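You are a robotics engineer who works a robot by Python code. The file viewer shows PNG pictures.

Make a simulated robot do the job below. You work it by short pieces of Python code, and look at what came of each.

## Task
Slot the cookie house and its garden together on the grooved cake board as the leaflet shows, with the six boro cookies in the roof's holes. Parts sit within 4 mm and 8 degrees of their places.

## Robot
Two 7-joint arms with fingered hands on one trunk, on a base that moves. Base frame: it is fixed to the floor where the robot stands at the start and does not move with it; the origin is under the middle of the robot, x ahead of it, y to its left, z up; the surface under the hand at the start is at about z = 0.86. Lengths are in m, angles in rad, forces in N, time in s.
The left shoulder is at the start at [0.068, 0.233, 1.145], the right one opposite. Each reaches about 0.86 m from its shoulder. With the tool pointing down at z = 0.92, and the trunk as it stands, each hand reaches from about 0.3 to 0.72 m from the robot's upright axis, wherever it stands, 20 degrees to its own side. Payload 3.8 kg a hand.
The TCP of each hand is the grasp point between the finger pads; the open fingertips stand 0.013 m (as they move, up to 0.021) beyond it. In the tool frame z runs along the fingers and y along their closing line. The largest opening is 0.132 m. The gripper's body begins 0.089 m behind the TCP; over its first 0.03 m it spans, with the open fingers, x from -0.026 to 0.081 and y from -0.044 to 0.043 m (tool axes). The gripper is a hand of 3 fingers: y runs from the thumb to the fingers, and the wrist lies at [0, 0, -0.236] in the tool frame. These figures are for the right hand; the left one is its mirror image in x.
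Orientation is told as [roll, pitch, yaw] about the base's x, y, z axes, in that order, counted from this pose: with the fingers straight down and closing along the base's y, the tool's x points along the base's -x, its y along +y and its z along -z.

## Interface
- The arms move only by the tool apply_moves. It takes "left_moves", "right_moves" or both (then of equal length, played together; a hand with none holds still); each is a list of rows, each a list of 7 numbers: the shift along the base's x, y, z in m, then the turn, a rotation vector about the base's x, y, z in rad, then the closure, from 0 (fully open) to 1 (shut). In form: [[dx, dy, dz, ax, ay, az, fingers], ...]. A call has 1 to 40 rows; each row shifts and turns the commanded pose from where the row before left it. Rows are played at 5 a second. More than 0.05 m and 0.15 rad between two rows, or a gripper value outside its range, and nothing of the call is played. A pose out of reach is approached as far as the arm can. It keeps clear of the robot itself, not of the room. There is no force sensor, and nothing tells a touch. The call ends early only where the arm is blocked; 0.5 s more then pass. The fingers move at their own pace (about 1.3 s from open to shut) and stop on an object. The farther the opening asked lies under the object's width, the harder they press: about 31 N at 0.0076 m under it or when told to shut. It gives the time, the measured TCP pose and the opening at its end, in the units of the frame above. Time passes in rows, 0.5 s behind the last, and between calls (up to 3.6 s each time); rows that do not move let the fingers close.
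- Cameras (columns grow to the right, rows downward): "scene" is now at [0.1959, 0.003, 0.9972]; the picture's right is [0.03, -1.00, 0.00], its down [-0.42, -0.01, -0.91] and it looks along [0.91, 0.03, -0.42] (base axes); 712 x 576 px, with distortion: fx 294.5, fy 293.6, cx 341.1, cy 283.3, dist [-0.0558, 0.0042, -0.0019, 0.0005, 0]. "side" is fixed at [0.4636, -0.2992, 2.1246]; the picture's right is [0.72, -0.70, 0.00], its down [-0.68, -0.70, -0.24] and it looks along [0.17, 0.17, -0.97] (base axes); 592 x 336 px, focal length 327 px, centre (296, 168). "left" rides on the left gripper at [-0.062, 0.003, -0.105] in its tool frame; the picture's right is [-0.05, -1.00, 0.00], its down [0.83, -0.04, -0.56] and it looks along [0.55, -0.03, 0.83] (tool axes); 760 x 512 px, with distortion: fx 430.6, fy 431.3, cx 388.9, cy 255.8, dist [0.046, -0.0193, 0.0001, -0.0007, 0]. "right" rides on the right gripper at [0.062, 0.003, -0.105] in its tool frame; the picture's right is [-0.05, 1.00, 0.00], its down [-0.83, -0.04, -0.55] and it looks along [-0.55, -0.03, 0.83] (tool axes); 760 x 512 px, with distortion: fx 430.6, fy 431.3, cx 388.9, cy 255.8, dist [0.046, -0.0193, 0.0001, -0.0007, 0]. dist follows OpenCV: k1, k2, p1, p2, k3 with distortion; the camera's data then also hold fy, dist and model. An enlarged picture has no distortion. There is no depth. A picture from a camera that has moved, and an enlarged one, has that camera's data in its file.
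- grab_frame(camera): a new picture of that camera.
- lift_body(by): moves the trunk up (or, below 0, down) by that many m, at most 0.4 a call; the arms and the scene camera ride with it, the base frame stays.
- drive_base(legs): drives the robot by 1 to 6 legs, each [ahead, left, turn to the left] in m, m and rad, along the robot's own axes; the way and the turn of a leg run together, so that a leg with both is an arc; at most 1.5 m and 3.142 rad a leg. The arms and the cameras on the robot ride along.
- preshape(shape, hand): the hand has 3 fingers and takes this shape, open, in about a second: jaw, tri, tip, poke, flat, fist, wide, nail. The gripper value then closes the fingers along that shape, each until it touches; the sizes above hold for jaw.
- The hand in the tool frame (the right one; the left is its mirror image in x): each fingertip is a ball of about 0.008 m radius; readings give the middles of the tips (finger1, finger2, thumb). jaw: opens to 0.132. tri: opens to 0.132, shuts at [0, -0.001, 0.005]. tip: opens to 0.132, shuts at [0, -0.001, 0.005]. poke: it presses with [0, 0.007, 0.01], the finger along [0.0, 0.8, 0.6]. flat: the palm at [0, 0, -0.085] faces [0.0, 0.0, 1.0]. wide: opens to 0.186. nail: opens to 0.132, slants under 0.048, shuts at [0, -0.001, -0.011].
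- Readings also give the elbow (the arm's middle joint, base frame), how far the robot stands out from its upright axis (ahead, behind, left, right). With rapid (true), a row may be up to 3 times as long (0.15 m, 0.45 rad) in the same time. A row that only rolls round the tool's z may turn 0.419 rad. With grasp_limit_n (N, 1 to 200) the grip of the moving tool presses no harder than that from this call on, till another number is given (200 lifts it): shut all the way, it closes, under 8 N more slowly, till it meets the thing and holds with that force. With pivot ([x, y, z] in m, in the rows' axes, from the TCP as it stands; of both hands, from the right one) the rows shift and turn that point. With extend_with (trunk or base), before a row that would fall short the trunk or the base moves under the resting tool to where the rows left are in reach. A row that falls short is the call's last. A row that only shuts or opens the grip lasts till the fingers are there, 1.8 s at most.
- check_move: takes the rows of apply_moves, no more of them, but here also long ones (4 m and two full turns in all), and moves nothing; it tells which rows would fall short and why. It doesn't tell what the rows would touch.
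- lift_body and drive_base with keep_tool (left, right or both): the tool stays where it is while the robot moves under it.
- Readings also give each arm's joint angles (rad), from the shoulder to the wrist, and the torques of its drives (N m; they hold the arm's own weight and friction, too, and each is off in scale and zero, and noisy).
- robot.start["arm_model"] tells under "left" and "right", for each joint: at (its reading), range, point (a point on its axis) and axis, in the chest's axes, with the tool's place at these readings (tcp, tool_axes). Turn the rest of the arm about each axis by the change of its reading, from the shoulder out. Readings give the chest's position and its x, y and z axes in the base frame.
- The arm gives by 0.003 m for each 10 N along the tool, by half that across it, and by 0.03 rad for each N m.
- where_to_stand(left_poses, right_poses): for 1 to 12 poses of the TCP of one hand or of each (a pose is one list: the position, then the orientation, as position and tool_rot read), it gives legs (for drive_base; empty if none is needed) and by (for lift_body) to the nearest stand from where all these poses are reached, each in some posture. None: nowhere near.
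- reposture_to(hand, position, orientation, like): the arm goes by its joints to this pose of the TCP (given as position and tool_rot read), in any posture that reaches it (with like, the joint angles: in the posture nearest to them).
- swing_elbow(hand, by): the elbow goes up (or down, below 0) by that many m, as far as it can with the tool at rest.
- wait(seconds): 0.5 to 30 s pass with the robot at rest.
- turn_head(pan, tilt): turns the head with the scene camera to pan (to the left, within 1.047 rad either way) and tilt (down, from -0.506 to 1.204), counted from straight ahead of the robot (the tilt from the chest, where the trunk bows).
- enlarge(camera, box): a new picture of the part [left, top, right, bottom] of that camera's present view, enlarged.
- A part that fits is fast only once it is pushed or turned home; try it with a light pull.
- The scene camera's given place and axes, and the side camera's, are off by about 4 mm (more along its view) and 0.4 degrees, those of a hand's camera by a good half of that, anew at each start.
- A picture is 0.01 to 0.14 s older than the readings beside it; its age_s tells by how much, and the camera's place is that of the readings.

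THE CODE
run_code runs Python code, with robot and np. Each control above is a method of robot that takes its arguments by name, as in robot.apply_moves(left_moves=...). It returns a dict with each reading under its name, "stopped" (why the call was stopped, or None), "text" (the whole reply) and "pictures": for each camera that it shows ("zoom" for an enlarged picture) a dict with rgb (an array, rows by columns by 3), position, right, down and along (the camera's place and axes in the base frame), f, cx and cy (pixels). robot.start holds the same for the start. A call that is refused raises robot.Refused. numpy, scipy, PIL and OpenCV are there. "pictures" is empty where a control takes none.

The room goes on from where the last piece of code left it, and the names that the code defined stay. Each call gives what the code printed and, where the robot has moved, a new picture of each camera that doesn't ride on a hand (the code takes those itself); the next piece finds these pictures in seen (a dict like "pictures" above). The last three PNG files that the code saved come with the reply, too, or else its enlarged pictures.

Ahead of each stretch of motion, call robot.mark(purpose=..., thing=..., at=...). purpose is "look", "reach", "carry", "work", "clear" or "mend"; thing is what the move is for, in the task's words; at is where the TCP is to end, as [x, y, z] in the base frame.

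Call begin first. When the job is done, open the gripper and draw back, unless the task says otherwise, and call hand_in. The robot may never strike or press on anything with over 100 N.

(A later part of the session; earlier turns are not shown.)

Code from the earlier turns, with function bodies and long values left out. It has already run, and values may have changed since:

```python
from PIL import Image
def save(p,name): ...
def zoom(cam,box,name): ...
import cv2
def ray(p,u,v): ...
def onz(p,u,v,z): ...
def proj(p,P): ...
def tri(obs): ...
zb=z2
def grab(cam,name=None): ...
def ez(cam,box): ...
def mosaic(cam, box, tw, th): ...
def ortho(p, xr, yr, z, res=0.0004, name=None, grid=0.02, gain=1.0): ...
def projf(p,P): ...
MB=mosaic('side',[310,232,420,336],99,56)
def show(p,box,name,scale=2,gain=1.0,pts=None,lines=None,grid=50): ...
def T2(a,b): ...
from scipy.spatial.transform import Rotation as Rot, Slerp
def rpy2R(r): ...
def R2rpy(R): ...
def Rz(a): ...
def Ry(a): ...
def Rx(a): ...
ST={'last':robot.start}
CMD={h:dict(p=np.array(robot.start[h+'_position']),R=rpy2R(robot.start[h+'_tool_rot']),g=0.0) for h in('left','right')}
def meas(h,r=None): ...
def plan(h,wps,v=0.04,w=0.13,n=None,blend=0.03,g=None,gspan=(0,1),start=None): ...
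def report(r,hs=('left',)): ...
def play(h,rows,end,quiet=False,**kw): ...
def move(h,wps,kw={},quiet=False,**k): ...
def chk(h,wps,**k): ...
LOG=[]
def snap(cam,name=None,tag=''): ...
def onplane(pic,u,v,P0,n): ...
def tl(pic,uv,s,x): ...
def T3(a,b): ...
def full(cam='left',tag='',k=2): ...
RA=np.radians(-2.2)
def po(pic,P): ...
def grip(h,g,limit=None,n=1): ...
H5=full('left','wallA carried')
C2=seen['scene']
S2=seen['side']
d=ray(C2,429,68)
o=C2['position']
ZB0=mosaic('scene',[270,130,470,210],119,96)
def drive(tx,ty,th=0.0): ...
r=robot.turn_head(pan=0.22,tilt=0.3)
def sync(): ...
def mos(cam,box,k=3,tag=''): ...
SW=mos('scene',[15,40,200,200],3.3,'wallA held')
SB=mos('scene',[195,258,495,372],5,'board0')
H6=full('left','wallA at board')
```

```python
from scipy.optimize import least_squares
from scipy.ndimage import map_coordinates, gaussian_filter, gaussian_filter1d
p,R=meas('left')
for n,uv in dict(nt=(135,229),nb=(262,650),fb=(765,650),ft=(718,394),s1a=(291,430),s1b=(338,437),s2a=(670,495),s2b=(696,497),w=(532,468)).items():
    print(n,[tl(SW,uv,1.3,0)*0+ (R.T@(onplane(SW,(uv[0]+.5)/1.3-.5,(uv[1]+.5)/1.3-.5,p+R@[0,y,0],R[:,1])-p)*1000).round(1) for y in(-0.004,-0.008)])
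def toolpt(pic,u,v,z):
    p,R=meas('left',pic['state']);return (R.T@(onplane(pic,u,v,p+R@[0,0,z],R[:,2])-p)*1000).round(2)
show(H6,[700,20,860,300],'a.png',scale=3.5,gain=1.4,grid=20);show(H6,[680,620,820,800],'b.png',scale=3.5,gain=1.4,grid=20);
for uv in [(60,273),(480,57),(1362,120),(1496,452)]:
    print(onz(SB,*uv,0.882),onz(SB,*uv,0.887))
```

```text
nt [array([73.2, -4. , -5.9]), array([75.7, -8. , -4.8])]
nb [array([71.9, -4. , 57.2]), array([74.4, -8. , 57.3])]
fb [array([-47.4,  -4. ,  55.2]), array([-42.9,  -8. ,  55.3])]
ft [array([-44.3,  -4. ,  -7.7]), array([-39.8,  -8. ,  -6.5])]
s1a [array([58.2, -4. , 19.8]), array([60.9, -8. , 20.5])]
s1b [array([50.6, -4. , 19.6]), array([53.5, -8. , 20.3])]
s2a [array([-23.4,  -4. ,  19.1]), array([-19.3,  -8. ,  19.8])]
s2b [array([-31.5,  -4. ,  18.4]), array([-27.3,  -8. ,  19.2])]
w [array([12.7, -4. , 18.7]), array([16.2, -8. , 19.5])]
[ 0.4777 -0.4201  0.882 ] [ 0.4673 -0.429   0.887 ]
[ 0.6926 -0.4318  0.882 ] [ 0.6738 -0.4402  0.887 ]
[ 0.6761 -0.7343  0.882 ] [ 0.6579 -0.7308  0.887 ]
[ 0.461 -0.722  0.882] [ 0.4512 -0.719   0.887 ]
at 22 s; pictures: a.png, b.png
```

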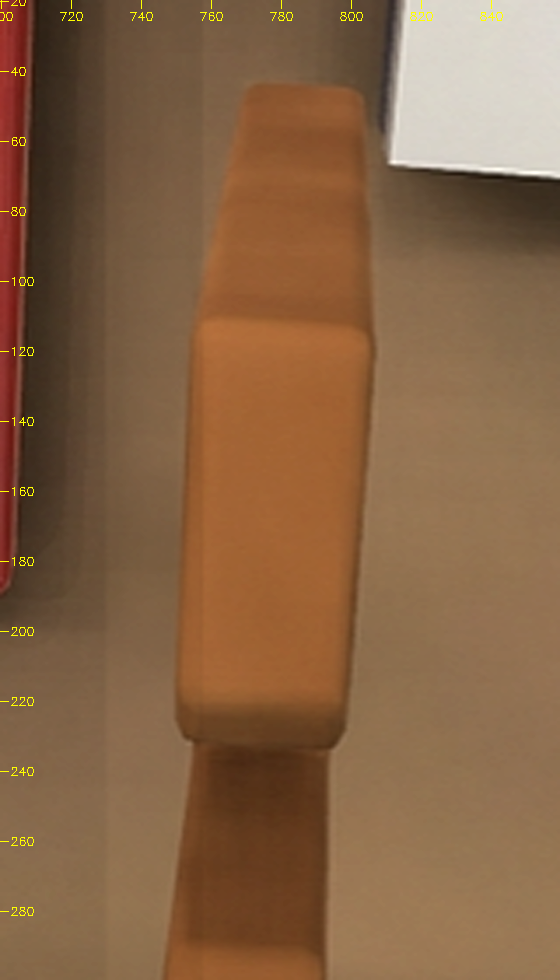

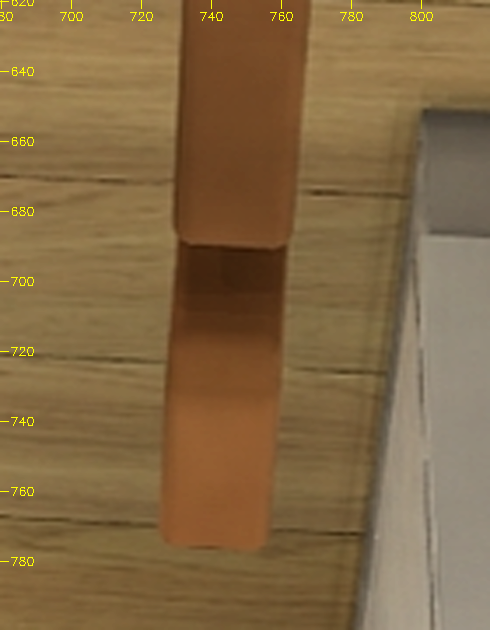

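```python
a=toolpt(H6,781,112,-0.002);b=toolpt(H6,786.5,45,0.059);c=toolpt(H6,741,776,-0.002);print(a,b,c)
print('widths',toolpt(H6,755,120,-0.002),toolpt(H6,807,122,-0.002),toolpt(H6,769,48,0.059),toolpt(H6,804,50,0.059))
# part frame: X along length (to the far end), Y normal, Z up; origin bottom centre
def partframe(a,b,c,L):
    X=(a-c)/np.linalg.norm(a-c);Zv=(a-b);Zv=Zv-X*(Zv@X);Zv/=np.linalg.norm(Zv);Y=np.cross(Zv,X)
    return (b/1000-X*L/2),np.stack([X,Y,Zv],1)
t_in,R_in=partframe(a,b,c,0.116);print(t_in,R_in)
def tool_for(P,Rp,t_in,R_in):
    Rt=Rp@R_in.T;return np.array(P)-Rt@t_in,Rt
BO=np.array([0.5538,-0.574,0.882]);BY=np.radians(-3.0)
def B(a,b,h=0): return BO+Rz(BY)@np.array([a,b,h])
pt,Rt=tool_for(B(0.030,0.043,0.045),Rz(BY),t_in,R_in);print(pt,R2rpy(Rt))
robot.mark(purpose='carry',thing='first side wall',at=(pt-[0,0,0.055]).tolist())
r=move('left',[((0.53,-0.51,1.07),Rt),(pt+[0,0,0.05],None),(pt,None)])
H7=full('left','wallA hover45');show(H7,[0,0,1488,700],'a.png',scale=0.9,gain=1.0,grid=100);
SB1=mos('scene',[195,200,495,372],3.3,'hover45')
show(SB1,[0,0,1100,700],'b.png',scale=1,gain=1.1,grid=100);
```

```text
[-45.05  -0.33  -2.  ] [-45.62  -2.49  59.  ] [65.54 -0.45 -2.  ]
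widths [-44.1    2.46  -2.  ] [-44.19  -3.24  -2.  ] [-45.02   0.42  59.  ] [-45.03  -5.48  59.  ]
[ 0.0124 -0.0026  0.059 ] [[-1.      0.0011  0.    ]
 [ 0.0011  0.9994  0.0354]
 [ 0.      0.0354 -0.9994]]
[ 0.5984 -0.5328  0.9861] [ 0.0354  0.     -0.0534]
t 24.2 stopped None base [0.0178, -0.67, 0.001]
left [ 0.599  -0.5327  0.9856] [0.033, -0.002, -0.053] w 0.0029 err mm [ 0.6  0.1 -0.5] rot [-0.003 -0.002  0.   ] elbow [0.3875, -0.3278, 1.1965] q [1.953, 0.845, -1.309, 1.297, -1.445, 1.667, -0.737]
at 24 s; pictures: scene, side, a.png, b.png
```

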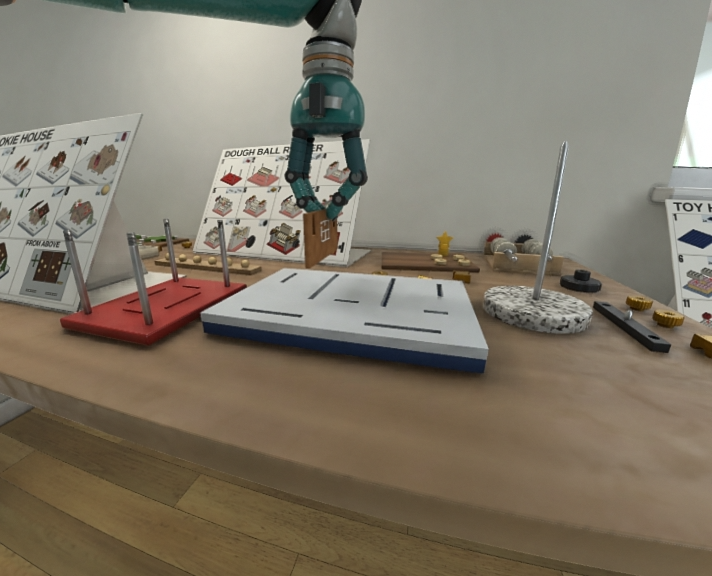

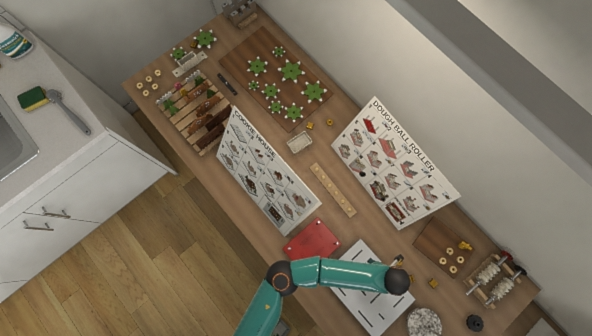

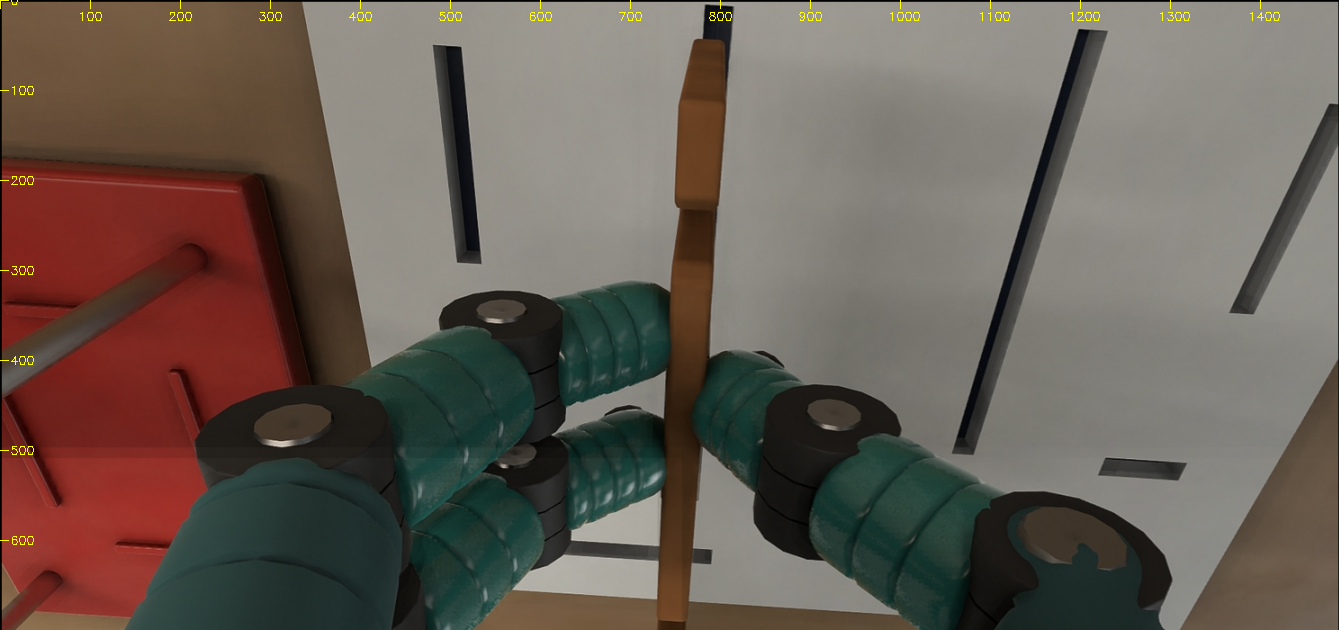

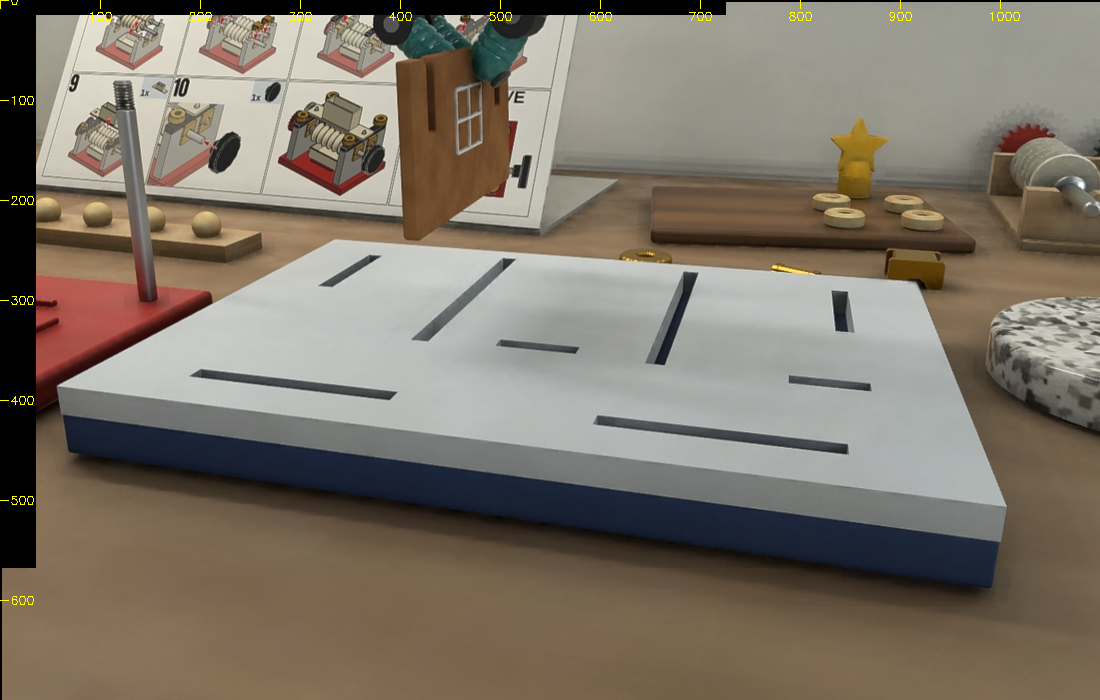

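```python
GR=dict(wl=[-0.0286,0.0886,0.0396,0.0464],wr=[-0.0286,0.0886,-0.0464,-0.0396],tl=[0.0235,0.0767,0.1036,0.1104],tr=[0.0235,0.0767,-0.1104,-0.1036],
 door=[-0.0262,-0.0194,-0.0145,0.0145],chick=[-0.0334,-0.0266,-0.113,-0.088],fl=[-0.0814,-0.0746,0.0325,0.1035],fr=[-0.0814,-0.0746,-0.1035,-0.0325],out=[-0.1,0.1,-0.14,0.14])
GN=list(GR)
def rectsegs(G):
    out=[]
    for n in GN:
        a0,a1,b0,b1=G[n];s=-1 if n=='out' else 1
        out+=[((a0,b0),(a0,b1),(-s,0)),((a1,b0),(a1,b1),(s,0)),((a0,b0),(a1,b0),(0,-s)),((a0,b1),(a1,b1),(0,s))]
    return np.array(out,float)
def corr(pic,d):
    """camera moved by d[:3] (m) and turned by d[3:] in its own axes"""
    M=np.stack([pic['right'],pic['down'],pic['along']],1);q=dict(pic)
    q['position']=np.array(pic['position'])+M@d[:3];M=M@Rot.from_rotvec(d[3:]).as_matrix()
    q['right'],q['down'],q['along']=M.T;return q
def bw(bp,ab,h=0):
    ab=np.asarray(ab);c,s=np.cos(bp[3]),np.sin(bp[3])
    return np.stack([bp[0]+c*ab[...,0]-s*ab[...,1],bp[1]+s*ab[...,0]+c*ab[...,1],np.full(ab.shape[:-1],bp[2]+h)],-1)
def board_edges(pic,bp,G,win,step=5,skip=()):
    im=pic['rgb'].astype(np.float32);gray=gaussian_filter(im.mean(2),0.7);H,W=gray.shape;obs=[]
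    sg=rectsegs(G)
    for k,(A,Bq,nn) in enumerate(sg):
        if GN[k//4] in skip: continue
        PA,PB=bw(bp,A),bw(bp,Bq)
        if min((PA-pic['position'])@pic['along'],(PB-pic['position'])@pic['along'])<0.03: continue
        ua,ub=projf(pic,np.array([PA,PB]));Ln=np.linalg.norm(ub-ua)
        if Ln<6: continue
        t=(ub-ua)/Ln;n=np.array([-t[1],t[0]]);mid=(A+Bq)/2
        if (projf(pic,bw(bp,mid+nn*0.002))[0]-projf(pic,bw(bp,mid))[0])@n>0: n=-n   # n: from white to dark
        m=min(max(3,Ln*0.18),8);ss=np.linspace(m,Ln-m,int(np.clip((Ln-2*m)/step,3,25)))
        off=np.arange(-win-2,win+2.01,0.25)
        for s in ss:
            c=ua+t*s
            if not(win+4<c[0]<W-win-4 and win+4<c[1]<H-win-4): continue
            xy=c+off[:,None]*n;pr=map_coordinates(gray,[xy[:,1],xy[:,0]],order=1)
            if pr.min()<1: continue
            g=-gaussian_filter1d(pr,2,order=1)*4
            thr=max(0.035*pr.max(),0.3*g.max())
            cand=[i for i in range(6,len(g)-6) if g[i]>=g[i-1] and g[i]>g[i+1] and g[i]>thr]
            if not cand: continue
            i=cand[0];d=0.5*(g[i-1]-g[i+1])/(g[i-1]-2*g[i]+g[i+1]);e=c+(off[i]+d*0.25)*n
            w=im[int(round((e-3*n)[1])),int(round((e-3*n)[0]))];dk=im[int(round(np.clip((e+2.5*n)[1],0,H-1))),int(round(np.clip((e+2.5*n)[0],0,W-1)))]
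            if w.min()<70 or (w.max()-w.min())>0.16*w.max(): continue
            if dk[1]-dk[0]>14 and dk[1]>dk[2]-4: continue
            if GN[k//4]!='out' and dk[0]-dk[2]>18: continue
            obs.append((k,e[0],e[1]))
    return np.array(obs).reshape(-1,3)
def board_res(pic,bp,sg,obs):
    k=obs[:,0].astype(int);ua=projf(pic,bw(bp,sg[k,0]));ub=projf(pic,bw(bp,sg[k,1]));t=ub-ua;t/=np.linalg.norm(t,axis=1,keepdims=True)
    d=obs[:,1:]-ua;return d[:,0]*t[:,1]-d[:,1]*t[:,0]
def fitpic(pic,bp,G,d0=None,wins=(14,8,4,3),sig=(0.005,0.01),pts=None,skip=()):
    d=np.zeros(6) if d0 is None else d0.copy();dd=d.copy();sg=rectsegs(G);S_=np.repeat(sig,3)
    if pts: d=least_squares(lambda d:np.r_[(projf(corr(pic,d),bw(bp,np.array([q[0] for q in pts])))-np.array([q[1] for q in pts])).ravel(),(d-dd)/S_],d,x_scale=S_).x
    for w in wins:
        obs=board_edges(corr(pic,d),bp,G,w,skip=skip)
        d=least_squares(lambda d:np.r_[board_res(corr(pic,d),bp,sg,obs)/max(0.5,w/6),(d-dd)/S_],d,loss='soft_l1',x_scale=S_).x
    res=board_res(corr(pic,d),bp,sg,obs)
    return d,obs,res
def blines(bp,G,col=(255,0,0)):
    return [(bw(bp,np.array([(a0,b0),(a1,b0),(a1,b1),(a0,b1),(a0,b0)])),col) for a0,a1,b0,b1 in G.values()]
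BP=np.array([*BO,BY])
MB['cam']='side';ZB0['cam']='scene'
PI=[]
for pic,pts in [(MB,None),(H7,None),(SB,[((-.1,.14),(60,273)),((.1,.14),(480,57)),((.1,-.14),(1362,120)),((-.1,-.14),(1496,452))]),(SB1,[((-.1,.14),(58,385)),((.1,.14),(335,240)),((.1,-.14),(916,282)),((-.1,-.14),(1006,507))])]:
    d,obs,res=fitpic(pic,BP,GR,pts=pts,wins=(8,5,4) if pts or pic is MB else (16,10,6,4));PI.append(dict(pic=pic,d=d,obs=obs));print(pic['cam'],d,len(obs),np.median(abs(res)))
d,obs,res=fitpic(H6,BP,GR,d0=PI[1]['d'],sig=(0.001,0.002));PI.append(dict(pic=H6,d=d,obs=obs));print(d,len(obs),np.median(abs(res)))
show(corr(H7,PI[1]['d']),[400,0,1488,660],'a.png',scale=1.2,lines=blines(BP,GR));
```

```text
side [-0.0028 -0.0001  0.0057 -0.0007  0.0022 -0.0002] 409 0.2893726735558886
left [-0.0019 -0.0007  0.0038 -0.0029 -0.0013 -0.0037] 268 0.0721906219210986
scene [-0.0066  0.0073  0.0082 -0.0004 -0.0005 -0.0008] 474 0.0974664514197241
scene [-0.0066  0.0073  0.0084 -0.0007 -0.001  -0.0008] 396 0.10295569941265104
[-0.0023 -0.0004  0.0037 -0.003  -0.0001 -0.0011] 65 0.1036695139171151
at 24 s; pictures: a.png
```

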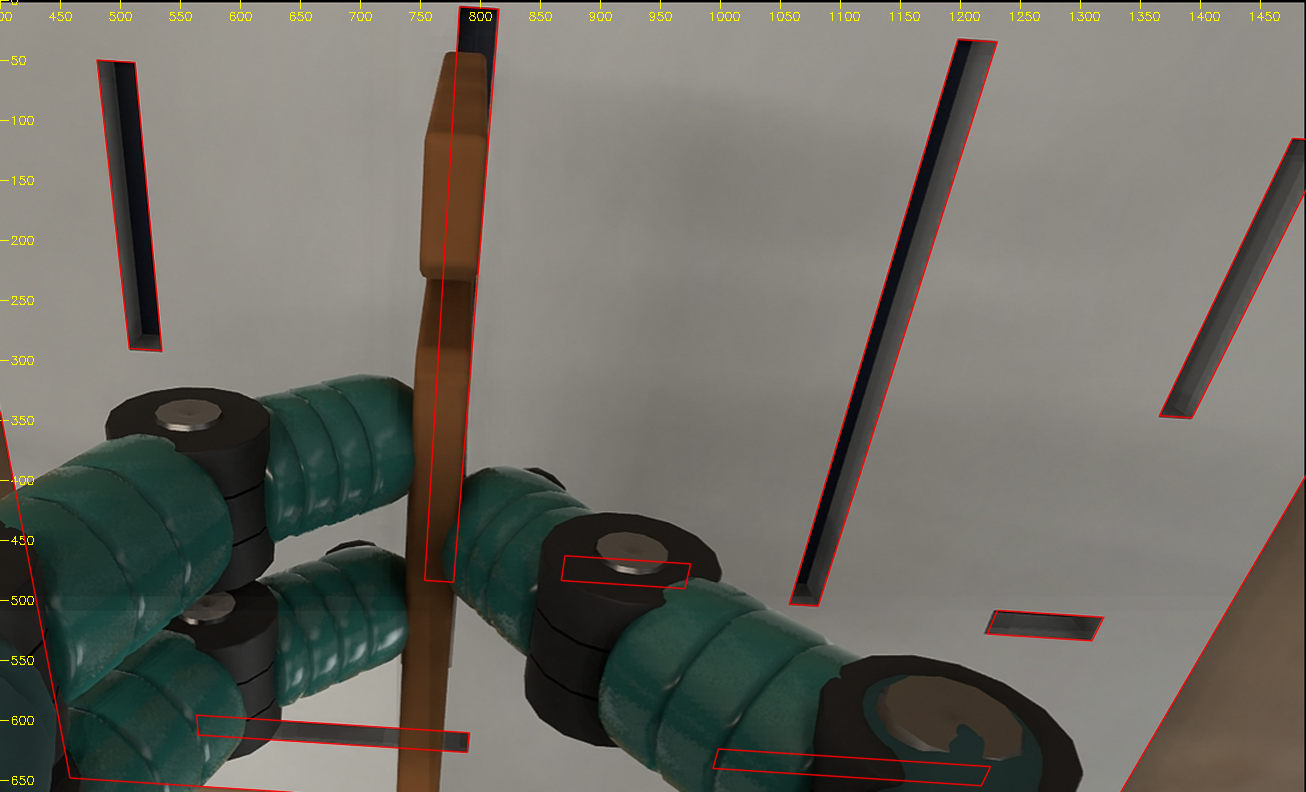

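```python
SIGC=dict(side=(0.005,0.007),scene=(0.005,0.007),left=(0.002,0.004),right=(0.002,0.004))
def bundle(PI,BP,GR,free=True):
    cams=sorted({q['pic']['cam'] for q in PI});g0=np.array([GR[n] for n in GN]).ravel();nc=len(cams)
    def un(x):
        return x[:4],dict(zip(GN,x[4:40].reshape(9,4))),dict(zip(cams,x[40:40+6*nc].reshape(nc,6))),x[40+6*nc:].reshape(-1,6)
    def f(x):
        bp,G,M,N=un(x);sg=rectsegs(G);r=[]
        for q,nz in zip(PI,N): r.append(board_res(corr(q['pic'],M[q['pic']['cam']]+nz),bp,sg,q['obs'])/0.4)
        r.append((x[4:36]-g0[:32])/(0.002 if free else 1e-6));r.append((x[36:40]-g0[32:])/(0.00005 if free else 1e-6))
        for c in cams: r.append(M[c]/np.repeat(SIGC[c],3))
        r.append((N/np.repeat([0.0004,0.0012],3)).ravel());return np.concatenate(r)
    x0=np.r_[BP,g0,np.zeros(6*nc+6*len(PI))];s=least_squares(f,x0,x_scale=0.001,loss='soft_l1',f_scale=2);return un(s.x)
BP,G2,MOUNT,NZ=bundle(PI,BP,GR)
print(BP,np.degrees(BP[3]));print({k:(v*1000).round(2) for k,v in G2.items()});print(MOUNT);print(NZ)
```

```text
[ 0.555  -0.5768  0.8863 -0.0534] -3.0589914265945475
{'wl': array([-28.67,  88.49,  39.63,  46.28]), 'wr': array([-28.78,  88.69, -46.41, -39.66]), 'tl': array([ 23.18,  76.71, 103.58, 110.32]), 'tr': array([  23.18,   76.58, -110.38, -103.63]), 'door': array([-26.36, -19.78, -14.81,  14.7 ]), 'chick': array([ -33.37,  -26.65, -112.71,  -87.24]), 'fl': array([-81.32, -74.69,  32.2 , 103.62]), 'fr': array([ -81.3 ,  -74.66, -103.75,  -32.28]), 'out': array([-100.,  100., -140.,  140.])}
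{'left': array([ 0.001 ,  0.0008, -0.0007, -0.0027, -0.0022, -0.0019]), 'scene': array([-0.0039,  0.0029,  0.0076, -0.0008,  0.0002, -0.0004]), 'side': array([-0.0026,  0.0015,  0.0017,  0.0004,  0.0045,  0.0001])}
[[-0.      0.      0.      0.      0.0001  0.    ]
 [ 0.     -0.0001  0.0001  0.     -0.0001 -0.0011]
 [-0.      0.     -0.0001  0.0001  0.0002 -0.    ]
 [ 0.     -0.      0.0001 -0.0001 -0.0002 -0.    ]
 [ 0.      0.0001 -0.0001 -0.0002 -0.0001  0.0009]]
at 24 s; pictures: none, as the robot has not moved
```

```python
w=0.00335
GR=dict(wl=[-0.02875,0.08875,0.043-w,0.043+w],wr=[-0.02875,0.08875,-0.043-w,-0.043+w],tl=[0.02325,0.07675,0.107-w,0.107+w],tr=[0.02325,0.07675,-0.107-w,-0.107+w],
 door=[-0.023-w,-0.023+w,-0.01475,0.01475],chick=[-0.03-w,-0.03+w,-0.11275,-0.08725],fl=[-0.078-w,-0.078+w,0.03225,0.10375],fr=[-0.078-w,-0.078+w,-0.10375,-0.03225],out=[-0.1,0.1,-0.14,0.14])
BO=BP[:3].copy();BY=BP[3]
def cal(pic): return corr(pic,MOUNT.get(pic['cam'],np.zeros(6)))
def register(pic,wins=(10,6,4,3),sig=(0.001,0.002),skip=(),pr=True):
    m=MOUNT.get(pic['cam'],np.zeros(6));d,obs,res=fitpic(pic,BP,GR,d0=m,wins=wins,sig=sig,skip=skip)
    if pr: print('reg',pic['cam'],((d-m)*1000).round(1),len(obs),round(float(np.median(abs(res))),2))
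    pic['obs']=obs;pic['d']=d;return corr(pic,d)
def inset(poly,r):
    P=np.array(poly,float);A=0.5*np.sum(P[:,0]*np.roll(P[:,1],-1)-np.roll(P[:,0],-1)*P[:,1]);s=1 if A>0 else -1
    e=np.roll(P,-1,0)-P;e/=np.linalg.norm(e,axis=1,keepdims=True);n=s*np.stack([-e[:,1],e[:,0]],1);m=np.roll(n,1,0)
    return P+r*(n+m)/np.maximum(1+np.sum(n*m,1),0.3)[:,None]
RB=0.0007;TH=0.006
def verts(poly,t=None):
    t=t or TH;Q=inset(poly,RB);h=t/2-RB
    return np.r_[np.c_[Q[:,0],np.full(len(Q),-h),Q[:,1]],np.c_[Q[:,0],np.full(len(Q),h),Q[:,1]]]
def edges(n): return [(i,(i+1)%n) for i in range(n)]+[(n+i,n+(i+1)%n) for i in range(n)]+[(i,n+i) for i in range(n)]
def isfinger(c): return (c[1]>c[0]*1.25 and c[2]>c[0]*1.2 and c[1]>=c[2]*0.9) or (c.max()<62 and c.max()-c.min()<14)
COL=dict(brown=lambda c:c[0]>c[1]*1.3 and c[0]>c[2]*2.0 and c[0]>35,
 dark=lambda c:c[0]>c[1]*1.3 and c[0]>c[2]*1.45 and c[0]>22,
 green=lambda c:c[1]>c[0]*1.1 and c[1]>c[2]*1.7,
 pink=lambda c:c[0]>c[1]*1.6 and c[2]>c[1]*1.02,
 yellow=lambda c:c[0]>c[2]*3 and c[1]>c[2]*2.2,
 white=lambda c:c.max()-c.min()<0.2*c.max() and c.min()>50)
def sil_obs(pic,V,col,win,step=4,same=False):
    n=len(V)//2;uv=projf(pic,V);im=pic.get('sm')
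    if im is None: im=gaussian_filter(pic['rgb'].astype(np.float32),(0.7,0.7,0));pic['sm']=im
    H,W=im.shape[:2];mask=np.zeros((H*2,W*2),np.uint8);U=((uv+0.25)*2*16).round().clip(-1e7,1e7).astype(np.int32)
    for P_ in [U[:n],U[n:]]+[U[[i,(i+1)%n,n+(i+1)%n,n+i]] for i in range(n)]: cv2.fillPoly(mask,[P_],1,8,4)
    def inm(x):
        a,b=int(round((x[1]+.25)*2)),int(round((x[0]+.25)*2));return 0<=a<2*H and 0<=b<2*W and mask[a,b]
    obs=[];off=np.arange(-win-2,win+2.01,0.25)
    for i,j in edges(n):
        Ln=np.linalg.norm(uv[j]-uv[i])
        if Ln<5: continue
        t=(uv[j]-uv[i])/Ln;k=int(np.clip(Ln/step,2,30))
        for s in (np.arange(k)+0.5)/k:
            X=V[i]+(V[j]-V[i])*s;c=projf(pic,X)[0];rp=RB*pic['f']/((X-pic['position'])@pic['along']);nn=np.array([-t[1],t[0]])
            a,b=inm(c+1.0*nn),inm(c-1.0*nn)
            if a and b: continue
            if not a and not b: continue
            sg=1
            if a: nn=-nn;sg=-1
            if any(inm(c+(q)*nn) for q in np.arange(1.5,2*rp+3,1.0)): continue
            c2=c+rp*nn
            if not(win+7<c2[0]<W-win-7 and win+7<c2[1]<H-win-7): continue
            xy=c2+off[:,None]*nn;pr=np.stack([map_coordinates(im[...,q],[xy[:,1],xy[:,0]],order=1) for q in range(3)],1)
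            if pr.max(1).min()<1: continue
            g=np.linalg.norm(gaussian_filter1d(pr,2,axis=0,order=1),axis=1)*4;best=None
            for q in range(6,len(g)-6):
                if g[q]>=g[q-1] and g[q]>g[q+1] and g[q]>4:
                    e=c2+(off[q]+0.125*(g[q-1]-g[q+1])/(g[q-1]-2*g[q]+g[q+1]))*nn
                    ci=im[int(round((e-2.5*nn)[1])),int(round((e-2.5*nn)[0]))];co=im[int(round((e+2.5*nn)[1])),int(round((e+2.5*nn)[0]))]
                    if COL[col](ci) and (same or col=='white' or not COL[col](co)) and not isfinger(co) and (best is None or g[q]>best[0]): best=(g[q],e)
            if best: obs.append((i,j,sg,s,*best[1]))
    return np.array(obs).reshape(-1,6)
def sil_res(pic,V,obs):
    if not len(obs): return np.zeros(0)
    A,Bq=V[obs[:,0].astype(int)],V[obs[:,1].astype(int)];X=A+(Bq-A)*obs[:,3:4];ua,ub=projf(pic,A),projf(pic,Bq)
    t=ub-ua;t/=np.linalg.norm(t,axis=1,keepdims=True);nn=np.stack([-t[:,1],t[:,0]],1)*obs[:,2:3]
    return np.sum((obs[:,4:]-ua)*nn,1)-RB*pic['f']/((X-pic['position'])@pic['along'])
def fitpart(pics,polyf,dims,P,Rp,col,wins=(12,8,5,3),sig=(0.003,0.05),dsig=None,same=False,xf=None):
    """pose of a part (origin bottom centre, X along, Z up) from its outline in the pictures; xf: per picture (t,R) that moves the part"""
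    dims=np.array(dims,float);ds=np.full(len(dims),1e-7) if dsig is None else np.array(dsig,float);S_=np.r_[np.repeat(sig,3),ds];x=np.zeros(len(S_));xf=xf or [None]*len(pics)
    def Vw(x,T):
        d=dims+x[6:];V=P+x[:3]+verts(polyf(d),d[0])@(Rot.from_rotvec(x[3:6]).as_matrix()@Rp).T
        return V if T is None else T[0]+V@T[1].T
    for w in wins:
        O=[sil_obs(q,Vw(x,T),col,w,same=same) for q,T in zip(pics,xf)]
        s=least_squares(lambda y:np.concatenate([sil_res(q,Vw(y*S_,T),o)/max(0.5,w/5) for q,o,T in zip(pics,O,xf)]+[y]),x/S_,loss='cauchy' if w<6 else 'soft_l1',diff_step=None);x=s.x*S_
    res=[sil_res(q,Vw(x,T),o) for q,o,T in zip(pics,O,xf)]
    cov=np.linalg.inv(s.jac.T@s.jac);print('fit n',[len(o) for o in O],'med',[round(float(np.median(abs(r))),2) if len(r) else None for r in res],'sd',(np.sqrt(np.diag(cov))*S_*1000).round(2)[:6])
    return dict(P=P+x[:3],R=Rot.from_rotvec(x[3:6]).as_matrix()@Rp,dims=dims+x[6:],O=O,V=[Vw(x,T) for T in xf],pics=pics,res=res)
def inboard(P,Rp,Rt=np.eye(3)):
    return (Rz(-BY)@(P-BO)*1000).round(2),np.degrees(Rot.from_matrix(Rz(-BY)@Rp@Rt.T).as_rotvec()).round(2)
def showfit(F,i,name,scale=1.5,pad=40,gain=1.2,extra=[]):
    q=F['pics'][i];V=F['V'][i];uv=projf(q,V);H,W=q['rgb'].shape[:2]
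    box=[max(0,uv[:,0].min()-pad),max(0,uv[:,1].min()-pad),min(W,uv[:,0].max()+pad),min(H,uv[:,1].max()+pad)];n=len(V)//2
    im=show(q,box,None,scale=scale,gain=gain,lines=[(np.r_[V[:n],V[:1]],(0,255,255)),(np.r_[V[n:],V[n:n+1]],(0,160,255))]+extra,grid=0)
    for o,r in zip(F['O'][i],F['res'][i]): cv2.circle(im,tuple((((o[4:]-[int(box[0]),int(box[1])]+.5)*scale-.5)*16).round().astype(int).tolist()),16,(0,255,0) if abs(r)<1 else (255,0,0),-1,cv2.LINE_AA,4)
    if name: Image.fromarray(im).save(name)
    return im
def side_by_side(ims,name):
    h=max(i.shape[0] for i in ims);Image.fromarray(np.concatenate([np.pad(i,((0,h-i.shape[0]),(0,6),(0,0))) for i in ims],1)).save(name)
def wallpoly(d):
    t,L,H,sp,sw,sd=d;c=0.002;o=[(-L/2,0),(L/2,0),(L/2,H)]
    for s in(1,-1):
        x=s*sp/2;o+=[(x+sw/2+c,H),(x+sw/2,H-c),(x+sw/2,H-sd),(x-sw/2,H-sd),(x-sw/2,H-c),(x-sw/2-c,H)]
    return o+[(-L/2,H)]
WD=[0.006,0.116,0.061,0.082,0.007,0.026]
hq=register(H7);sq=register(SB1)
p,R=meas('left');p6,R6=meas('left',SW['state'])
T6=(p6-R6@R.T@p,R6@R.T)
F=fitpart([hq,sq,cal(SW)],wallpoly,WD,p+R@t_in,R@R_in,'brown',dsig=[0.0005,0.0002,0.002,0.001,0.001,0.002],wins=(16,12,8,5,3),xf=[None,None,T6])
print(F['dims']*1000,inboard(F['P'],F['R']))
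side_by_side([showfit(F,0,None,1),showfit(F,1,None,3),showfit(F,2,None,1)],'a.png')
```

```text
reg left [-0.1 -0.2  0.1 -0.2  0.2 -1. ] 269 0.16
reg scene [-0.  -0.   0.1 -0.1 -0.2 -0. ] 397 0.06
fit n [226, 88, 245] med [0.25, 0.69, 0.17] sd [0.04 0.04 0.03 0.73 0.66 0.21]
[  6.0192 115.924   61.6456  79.8756   7.1867  25.9074] (array([28.19, 44.46, 37.53]), array([-0.41, -0.83,  0.2 ]))
at 24 s; pictures: a.png
```

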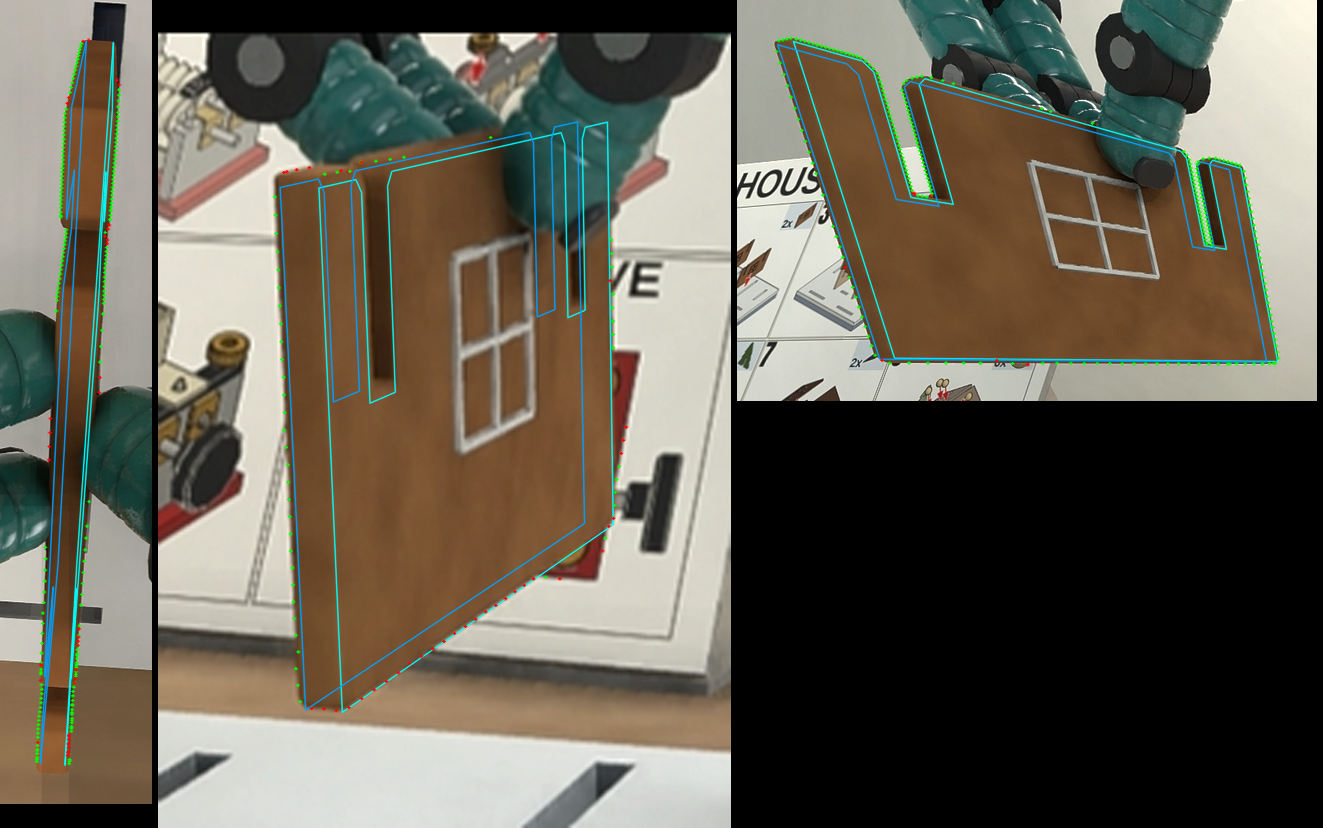

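```python
WD=[0.006,0.116,0.062,0.080,0.007,0.026]
F=fitpart([hq,sq],wallpoly,WD,F['P'],F['R'],'brown',dsig=[0.0002,1e-6,0.001,1e-6,1e-6,1e-6],wins=(10,8,5,3,3))
print(F['dims']*1000,inboard(F['P'],F['R']))
side_by_side([showfit(F,0,None,1),showfit(F,1,None,3)],'a.png')
t_in=R.T@(F['P']-p);R_in=R.T@F['R'];print(t_in,R_in)
```

```text
fit n [223, 84] med [0.13, 0.32] sd [0.12 0.04 0.08 0.72 2.11 0.21]
[  5.9796 116.      61.5451  80.       7.      26.    ] (array([27.82, 44.46, 38.51]), array([-0.4 , -0.81,  0.22]))
[ 0.0138 -0.0039  0.0606] [[-0.9999  0.0035  0.0121]
 [ 0.004   0.9992  0.0399]
 [-0.012   0.04   -0.9991]]
at 24 s; pictures: a.png
```

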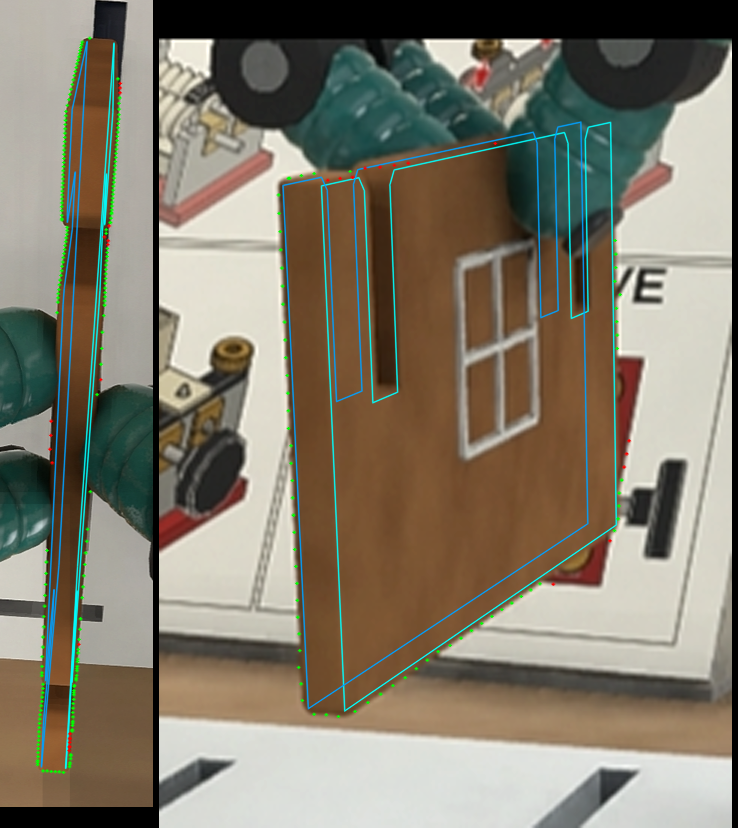

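```python
def goal(F,P,Rp,h='left'):
    Rd=Rp@F['R'].T;return np.array(P)+Rd@(CMD[h]['p']-F['P']),Rd@CMD[h]['R']
def hold(F,h='left'):
    p,R=meas(h);IN['t']=R.T@(F['P']-p);IN['R']=R.T@F['R']
IN={};hold(F)
def scenebox(P,Rp,poly,pad=25):
    c=grab('scene');c['cam']='scene';V=P+verts(poly)@Rp.T;uv=projf(cal(c),np.r_[V,bw(BP,np.array([(-.1,-.14),(-.1,.14),(.1,.14),(.1,-.14)]))])
    return [max(0,uv[:,0].min()-8),max(0,uv[:,1].min()-pad),min(704,uv[:,0].max()+8),min(568,uv[:,1].max()+8)]
def look(polyf,dims,col,Rt=np.eye(3),wins=(10,7,5,3),h='left',k=4,same=False,sc=(1,2),sig=(0.002,0.03),dsig=None,cams=None,name='a.png'):
    p,R=meas(h);P=p+R@IN['t'];Rp=R@IN['R']
    pics=[register(full(c)) for c in (cams or [h])]+[register(mos('scene',scenebox(P,Rp,polyf(dims)),k))]
    F=fitpart(pics,polyf,dims,P,Rp,col,wins=wins,same=same,sig=sig,dsig=dsig)
    print('in board',*inboard(F['P'],F['R'],Rt),'pred',*inboard(P,Rp,Rt))
    side_by_side([showfit(F,i,None,sc[0] if i<len(pics)-1 else sc[1]) for i in range(len(pics))],name);hold(F,h);return F
pt,Rt=goal(F,B(0.030,0.043,0.003),Rz(BY))
robot.mark(purpose='carry',thing='first side wall',at=(pt-[0,0,0.013]).tolist())
r=move('left',[(pt,Rt)],v=0.015)
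F=look(wallpoly,WD,'brown')
```

```text
t 25.4 stopped None base [0.0178, -0.67, 0.001]
left [ 0.6015 -0.5345  0.9515] [0.039, 0.008, -0.051] w 0.0029 err mm [0.2 0.4 1.1] rot [-0.004 -0.006  0.006] elbow [0.3911, -0.3322, 1.1795] q [1.904, 0.819, -1.328, 1.285, -1.475, 1.623, -0.74]
reg left [ 0.4  0.5 -0.4  1.9  2.4 -1.2] 243 0.17
reg scene [-0.1  0.  -0.1  0.2 -0.2  0. ] 388 0.07
fit n [239, 85] med [0.23, 0.41] sd [0.08 0.04 0.07 0.64 1.8  0.2 ]
in board [29.88 43.01  3.29] [-0.04 -0.5   0.24] pred [29.81 43.13  4.54] [-0.05 -0.24  0.34]
at 25 s; pictures: scene, side, a.png
```

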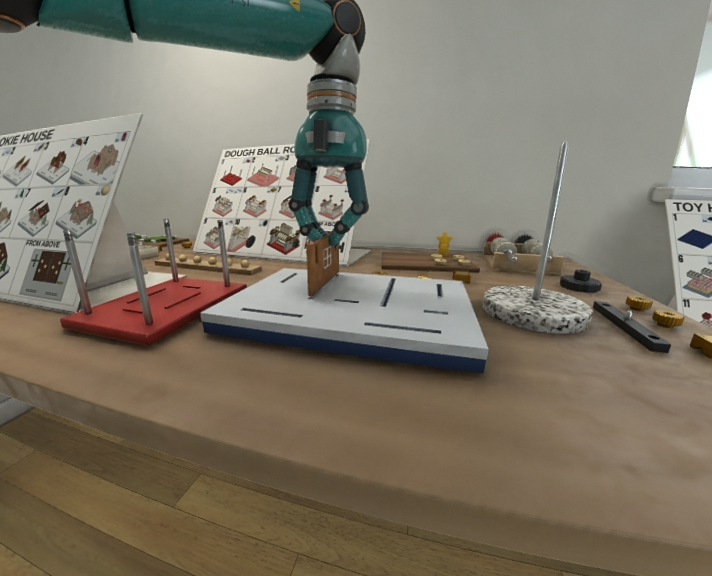

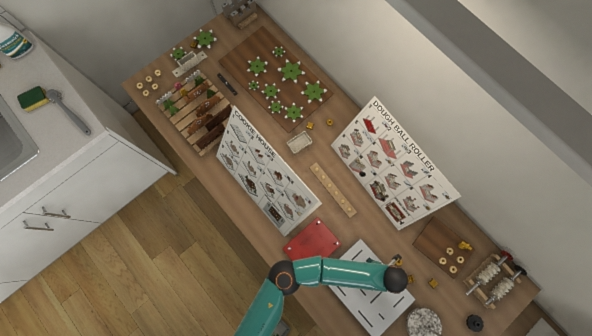

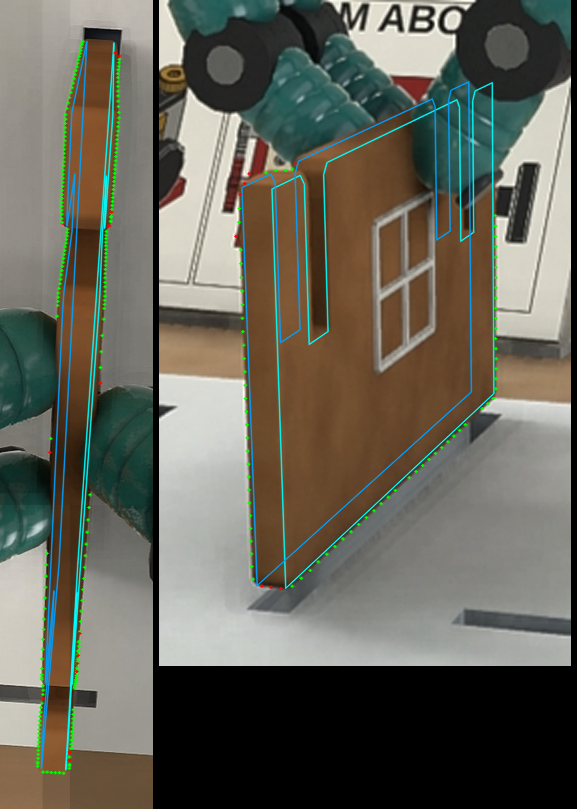

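```python
p1,Rt=goal(F,B(0.030,0.043,0.0015),Rz(BY));p2,_=goal(F,B(0.030,0.043,-0.0092),Rz(BY))
r=move('left',[(p1,Rt),(p2,None)],v=0.004,w=0.004,blend=0.001)
F=look(wallpoly,WD,'brown')
q=F['pics'][1];print('white layer',[np.round(projf(q,bw(BP,np.array([-.1,-.14]),h))[0],1) for h in(0,-0.008,-0.01,-0.022)]);uv=projf(q,bw(BP,np.array([-.1,-.14])))[0]
show(q,[uv[0]-80,uv[1]-20,uv[0]+20,uv[1]+120],'b.png',scale=3,grid=20);
```

```text
t 27.2 stopped None base [0.0178, -0.67, 0.001]
left [ 0.6017 -0.5343  0.9385] [0.046, 0.022, -0.059] w 0.0029 err mm [-0.3  0.8  0.7] rot [ 0.003 -0.001  0.002] elbow [0.3909, -0.3352, 1.1719] q [1.888, 0.801, -1.337, 1.265, -1.482, 1.614, -0.757]
reg left [-0.5  0.1  0.4  0.2 -0.7  1.7] 231 0.17
reg scene [-0.1  0.1 -0.1  0.3 -0.3 -0.1] 375 0.06
fit n [292, 47] med [0.26, 0.36] sd [0.05 0.05 0.08 0.85 2.25 0.18]
in board [29.63 42.92 -9.77] [-0.06  0.86 -0.14] pred [29.19 43.77 -9.52] [ 0.36  0.3  -0.22]
white layer [array([1214.7,  535.8]), array([1208.8,  570.3]), array([1207.4,  578.8]), array([1198.8,  629.1])]
at 27 s; pictures: scene, side, a.png, b.png
```

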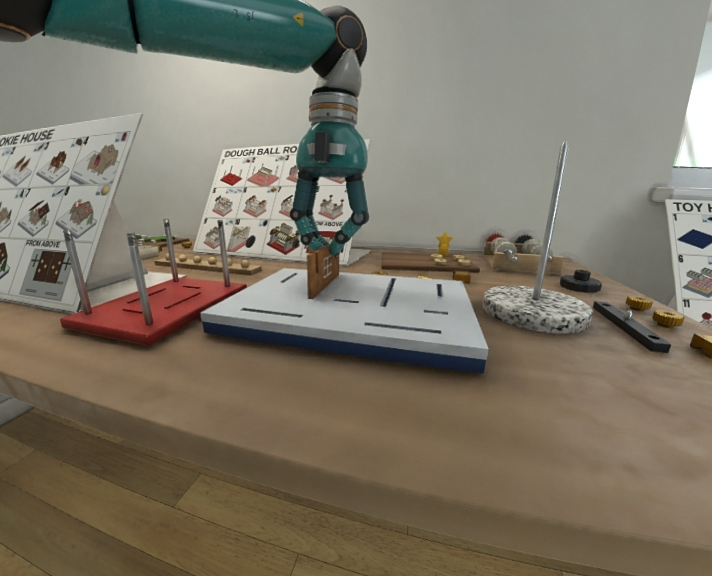

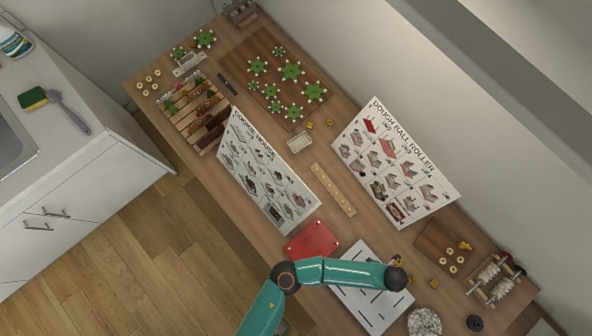

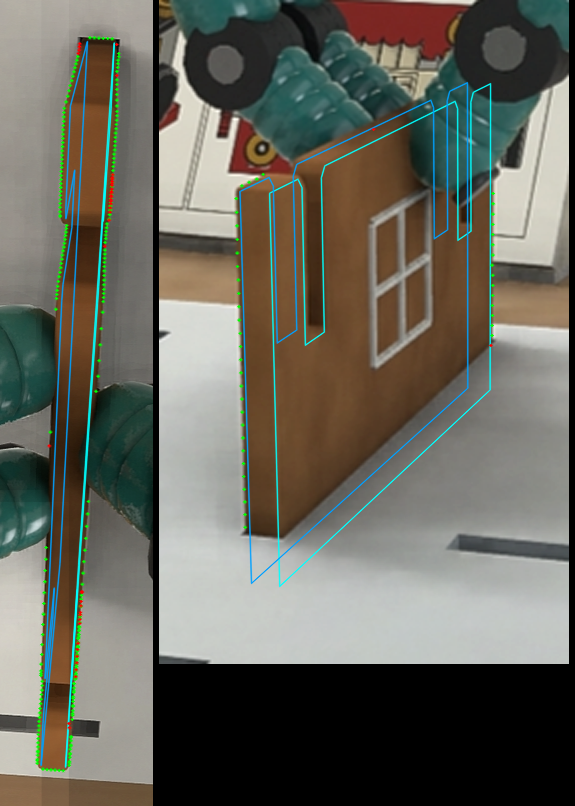

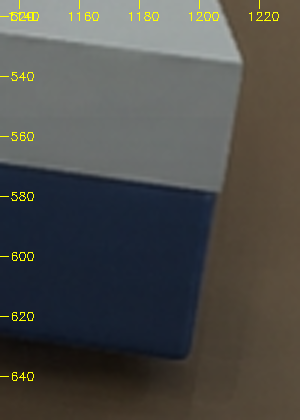

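```python
def rel(x,y,z):
    bx,by,bh=ST['last']['robot x, y, heading'];return Rz(bh)@np.array([x,y,z])+[bx,by,0]
robot.mark(purpose='clear',thing='first side wall',at=rel(0.42,0.25,1.05).tolist())
r=grip('left',0.84)
p=CMD['left']['p']
r=move('left',[(p+[0,0,0.05],None),((p[0]-0.04,p[1]+0.02,1.04),rpy2R([0,0,RA])),(rel(0.42,0.25,1.05),None)])
q=register(mos('scene',[280,220,400,320],5));V=B(0.03,0.043,-0.01)+verts(wallpoly(WD))@Rz(BY).T
def outline(P,Rp,poly,col=(0,255,255),t=0.006):
    Q=np.array(list(poly)+[poly[0]]);return [(P+np.c_[Q[:,0],np.full(len(Q),s*t/2),Q[:,1]]@Rp.T,col) for s in(-1,1)]
show(q,[0,0,700,600],'a.png',scale=1,lines=outline(B(0.03,0.043,-0.01),Rz(BY),wallpoly(WD)));
```

```text
t 28.4 stopped None base [0.0178, -0.67, 0.001]
left [ 0.6016 -0.5343  0.9384] [0.043, 0.02, -0.06] w 0.0204 err mm [-0.4  0.8  0.6] rot [-0.    -0.003  0.002] elbow [0.3909, -0.3352, 1.1719] q [1.887, 0.801, -1.337, 1.265, -1.482, 1.614, -0.757]
[[-0.0119, 0.0176, 0.0048], [0.0113, 0.0185, 0.0048], [0.0, -0.0186, 0.0039]]
t 30.6 stopped None base [0.0178, -0.67, 0.001]
left [ 0.4384 -0.4203  1.049 ] [0.001, -0.001, -0.039] w 0.0207 err mm [ 0.9 -0.7 -1. ] rot [ 0.001 -0.001 -0.001] elbow [0.2671, -0.1813, 1.2289] q [1.972, 1.464, -1.175, 2.018, -1.192, 1.721, -0.56]
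reg scene [-0.2  0.1 -0.3  0.3 -0.3 -0.1] 221 0.07
at 31 s; pictures: scene, side, a.png
```

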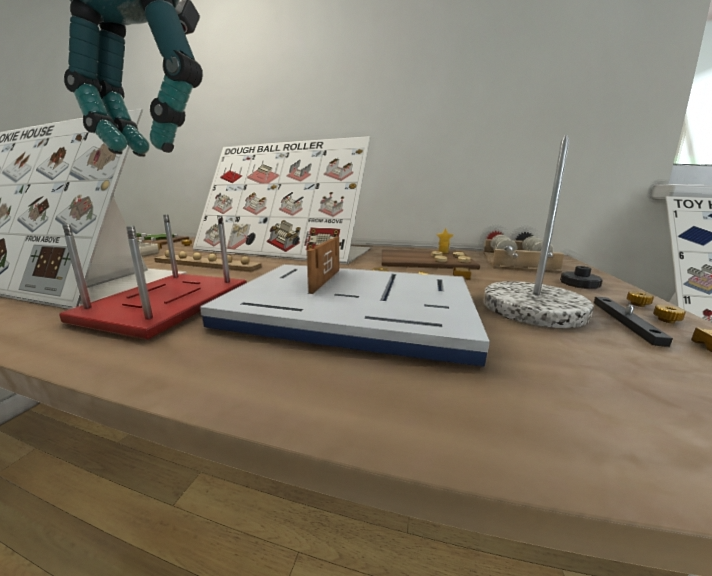

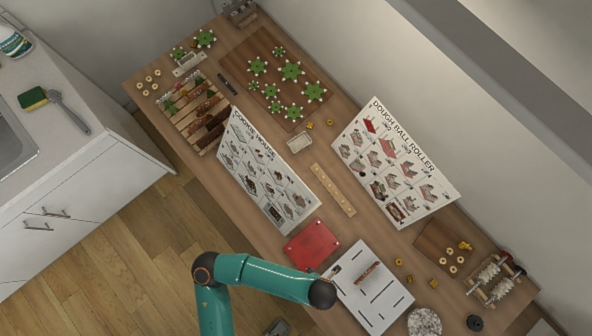

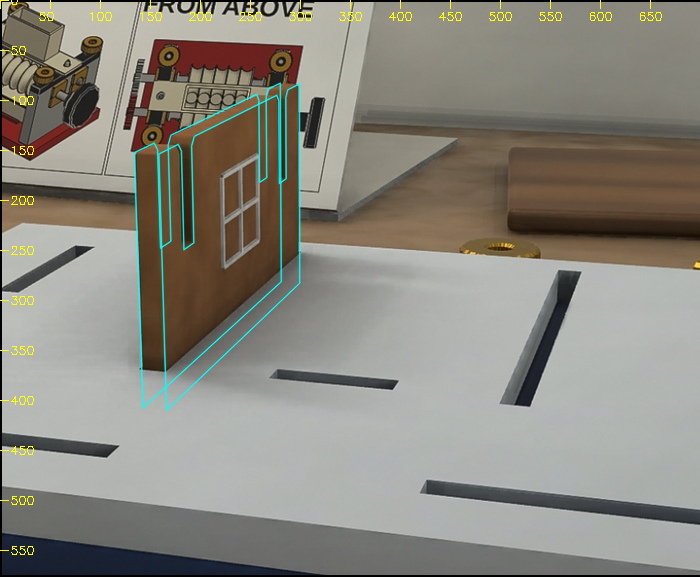

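```python
robot.mark(purpose='reach',thing='second side wall',at=[0.621,0.425,0.927])
r=drive(0.05,0.0);sync()
Rg=rpy2R([0,0,RA])
r=move('left',[((0.55,0.39,1.04),Rg),((0.621,0.4252,1.01),None),((0.621,0.4252,0.975),None)],g=0.905,gspan=(0,0.5))
ZR=0.8698
hq=cal(full('left'))
PW=np.array([0.609,0.425,ZR]);F=fitpart([hq],wallpoly,WD,PW,Rz(RA),'brown',sig=(0.002,0.01),wins=(12,8,5,3),same=True)
print(F['P'],np.degrees(Rot.from_matrix(F['R']).as_rotvec()))
showfit(F,0,'a.png',1,pad=400);
```

```text
t 36.9 stopped None base [0.05, -0.0041, -0.003]
left [0.4732 0.2412 1.0494] [0.002, 0.001, -0.039] w 0.0207 err mm [ 2.5 -3.4 -0.6] rot [0.002 0.001 0.003] elbow [0.3039, 0.4811, 1.2267] q [1.972, 1.461, -1.175, 2.014, -1.192, 1.723, -0.56]
right [ 0.3849 -0.1688  1.1067] [0.001, -0.001, -0.002] w 0.1319 err mm [ 3.4 -5.5 -1.6] rot [ 0.002 -0.     0.003] elbow [0.3655, -0.4324, 1.2131] q [1.901, 1.169, -0.698, 2.164, 2.131, -1.976, 0.028]
t 39.3 stopped None base [0.05, -0.0039, -0.003]
left [0.6198 0.4253 0.9757] [0.002, 0.001, -0.039] w 0.0111 err mm [-1.2  0.1  0.7] rot [ 0.002  0.001 -0.001] elbow [0.3247, 0.4729, 1.1877] q [1.737, 1.358, -1.236, 1.215, -1.438, 1.651, -1.344]
fit n [258] med [0.43] sd [0.3  0.04 0.31 0.69 4.22 0.35]
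[0.6091 0.4248 0.8696] [ 0.0317  0.2166 -2.5252]
at 39 s; pictures: scene, side, a.png
```

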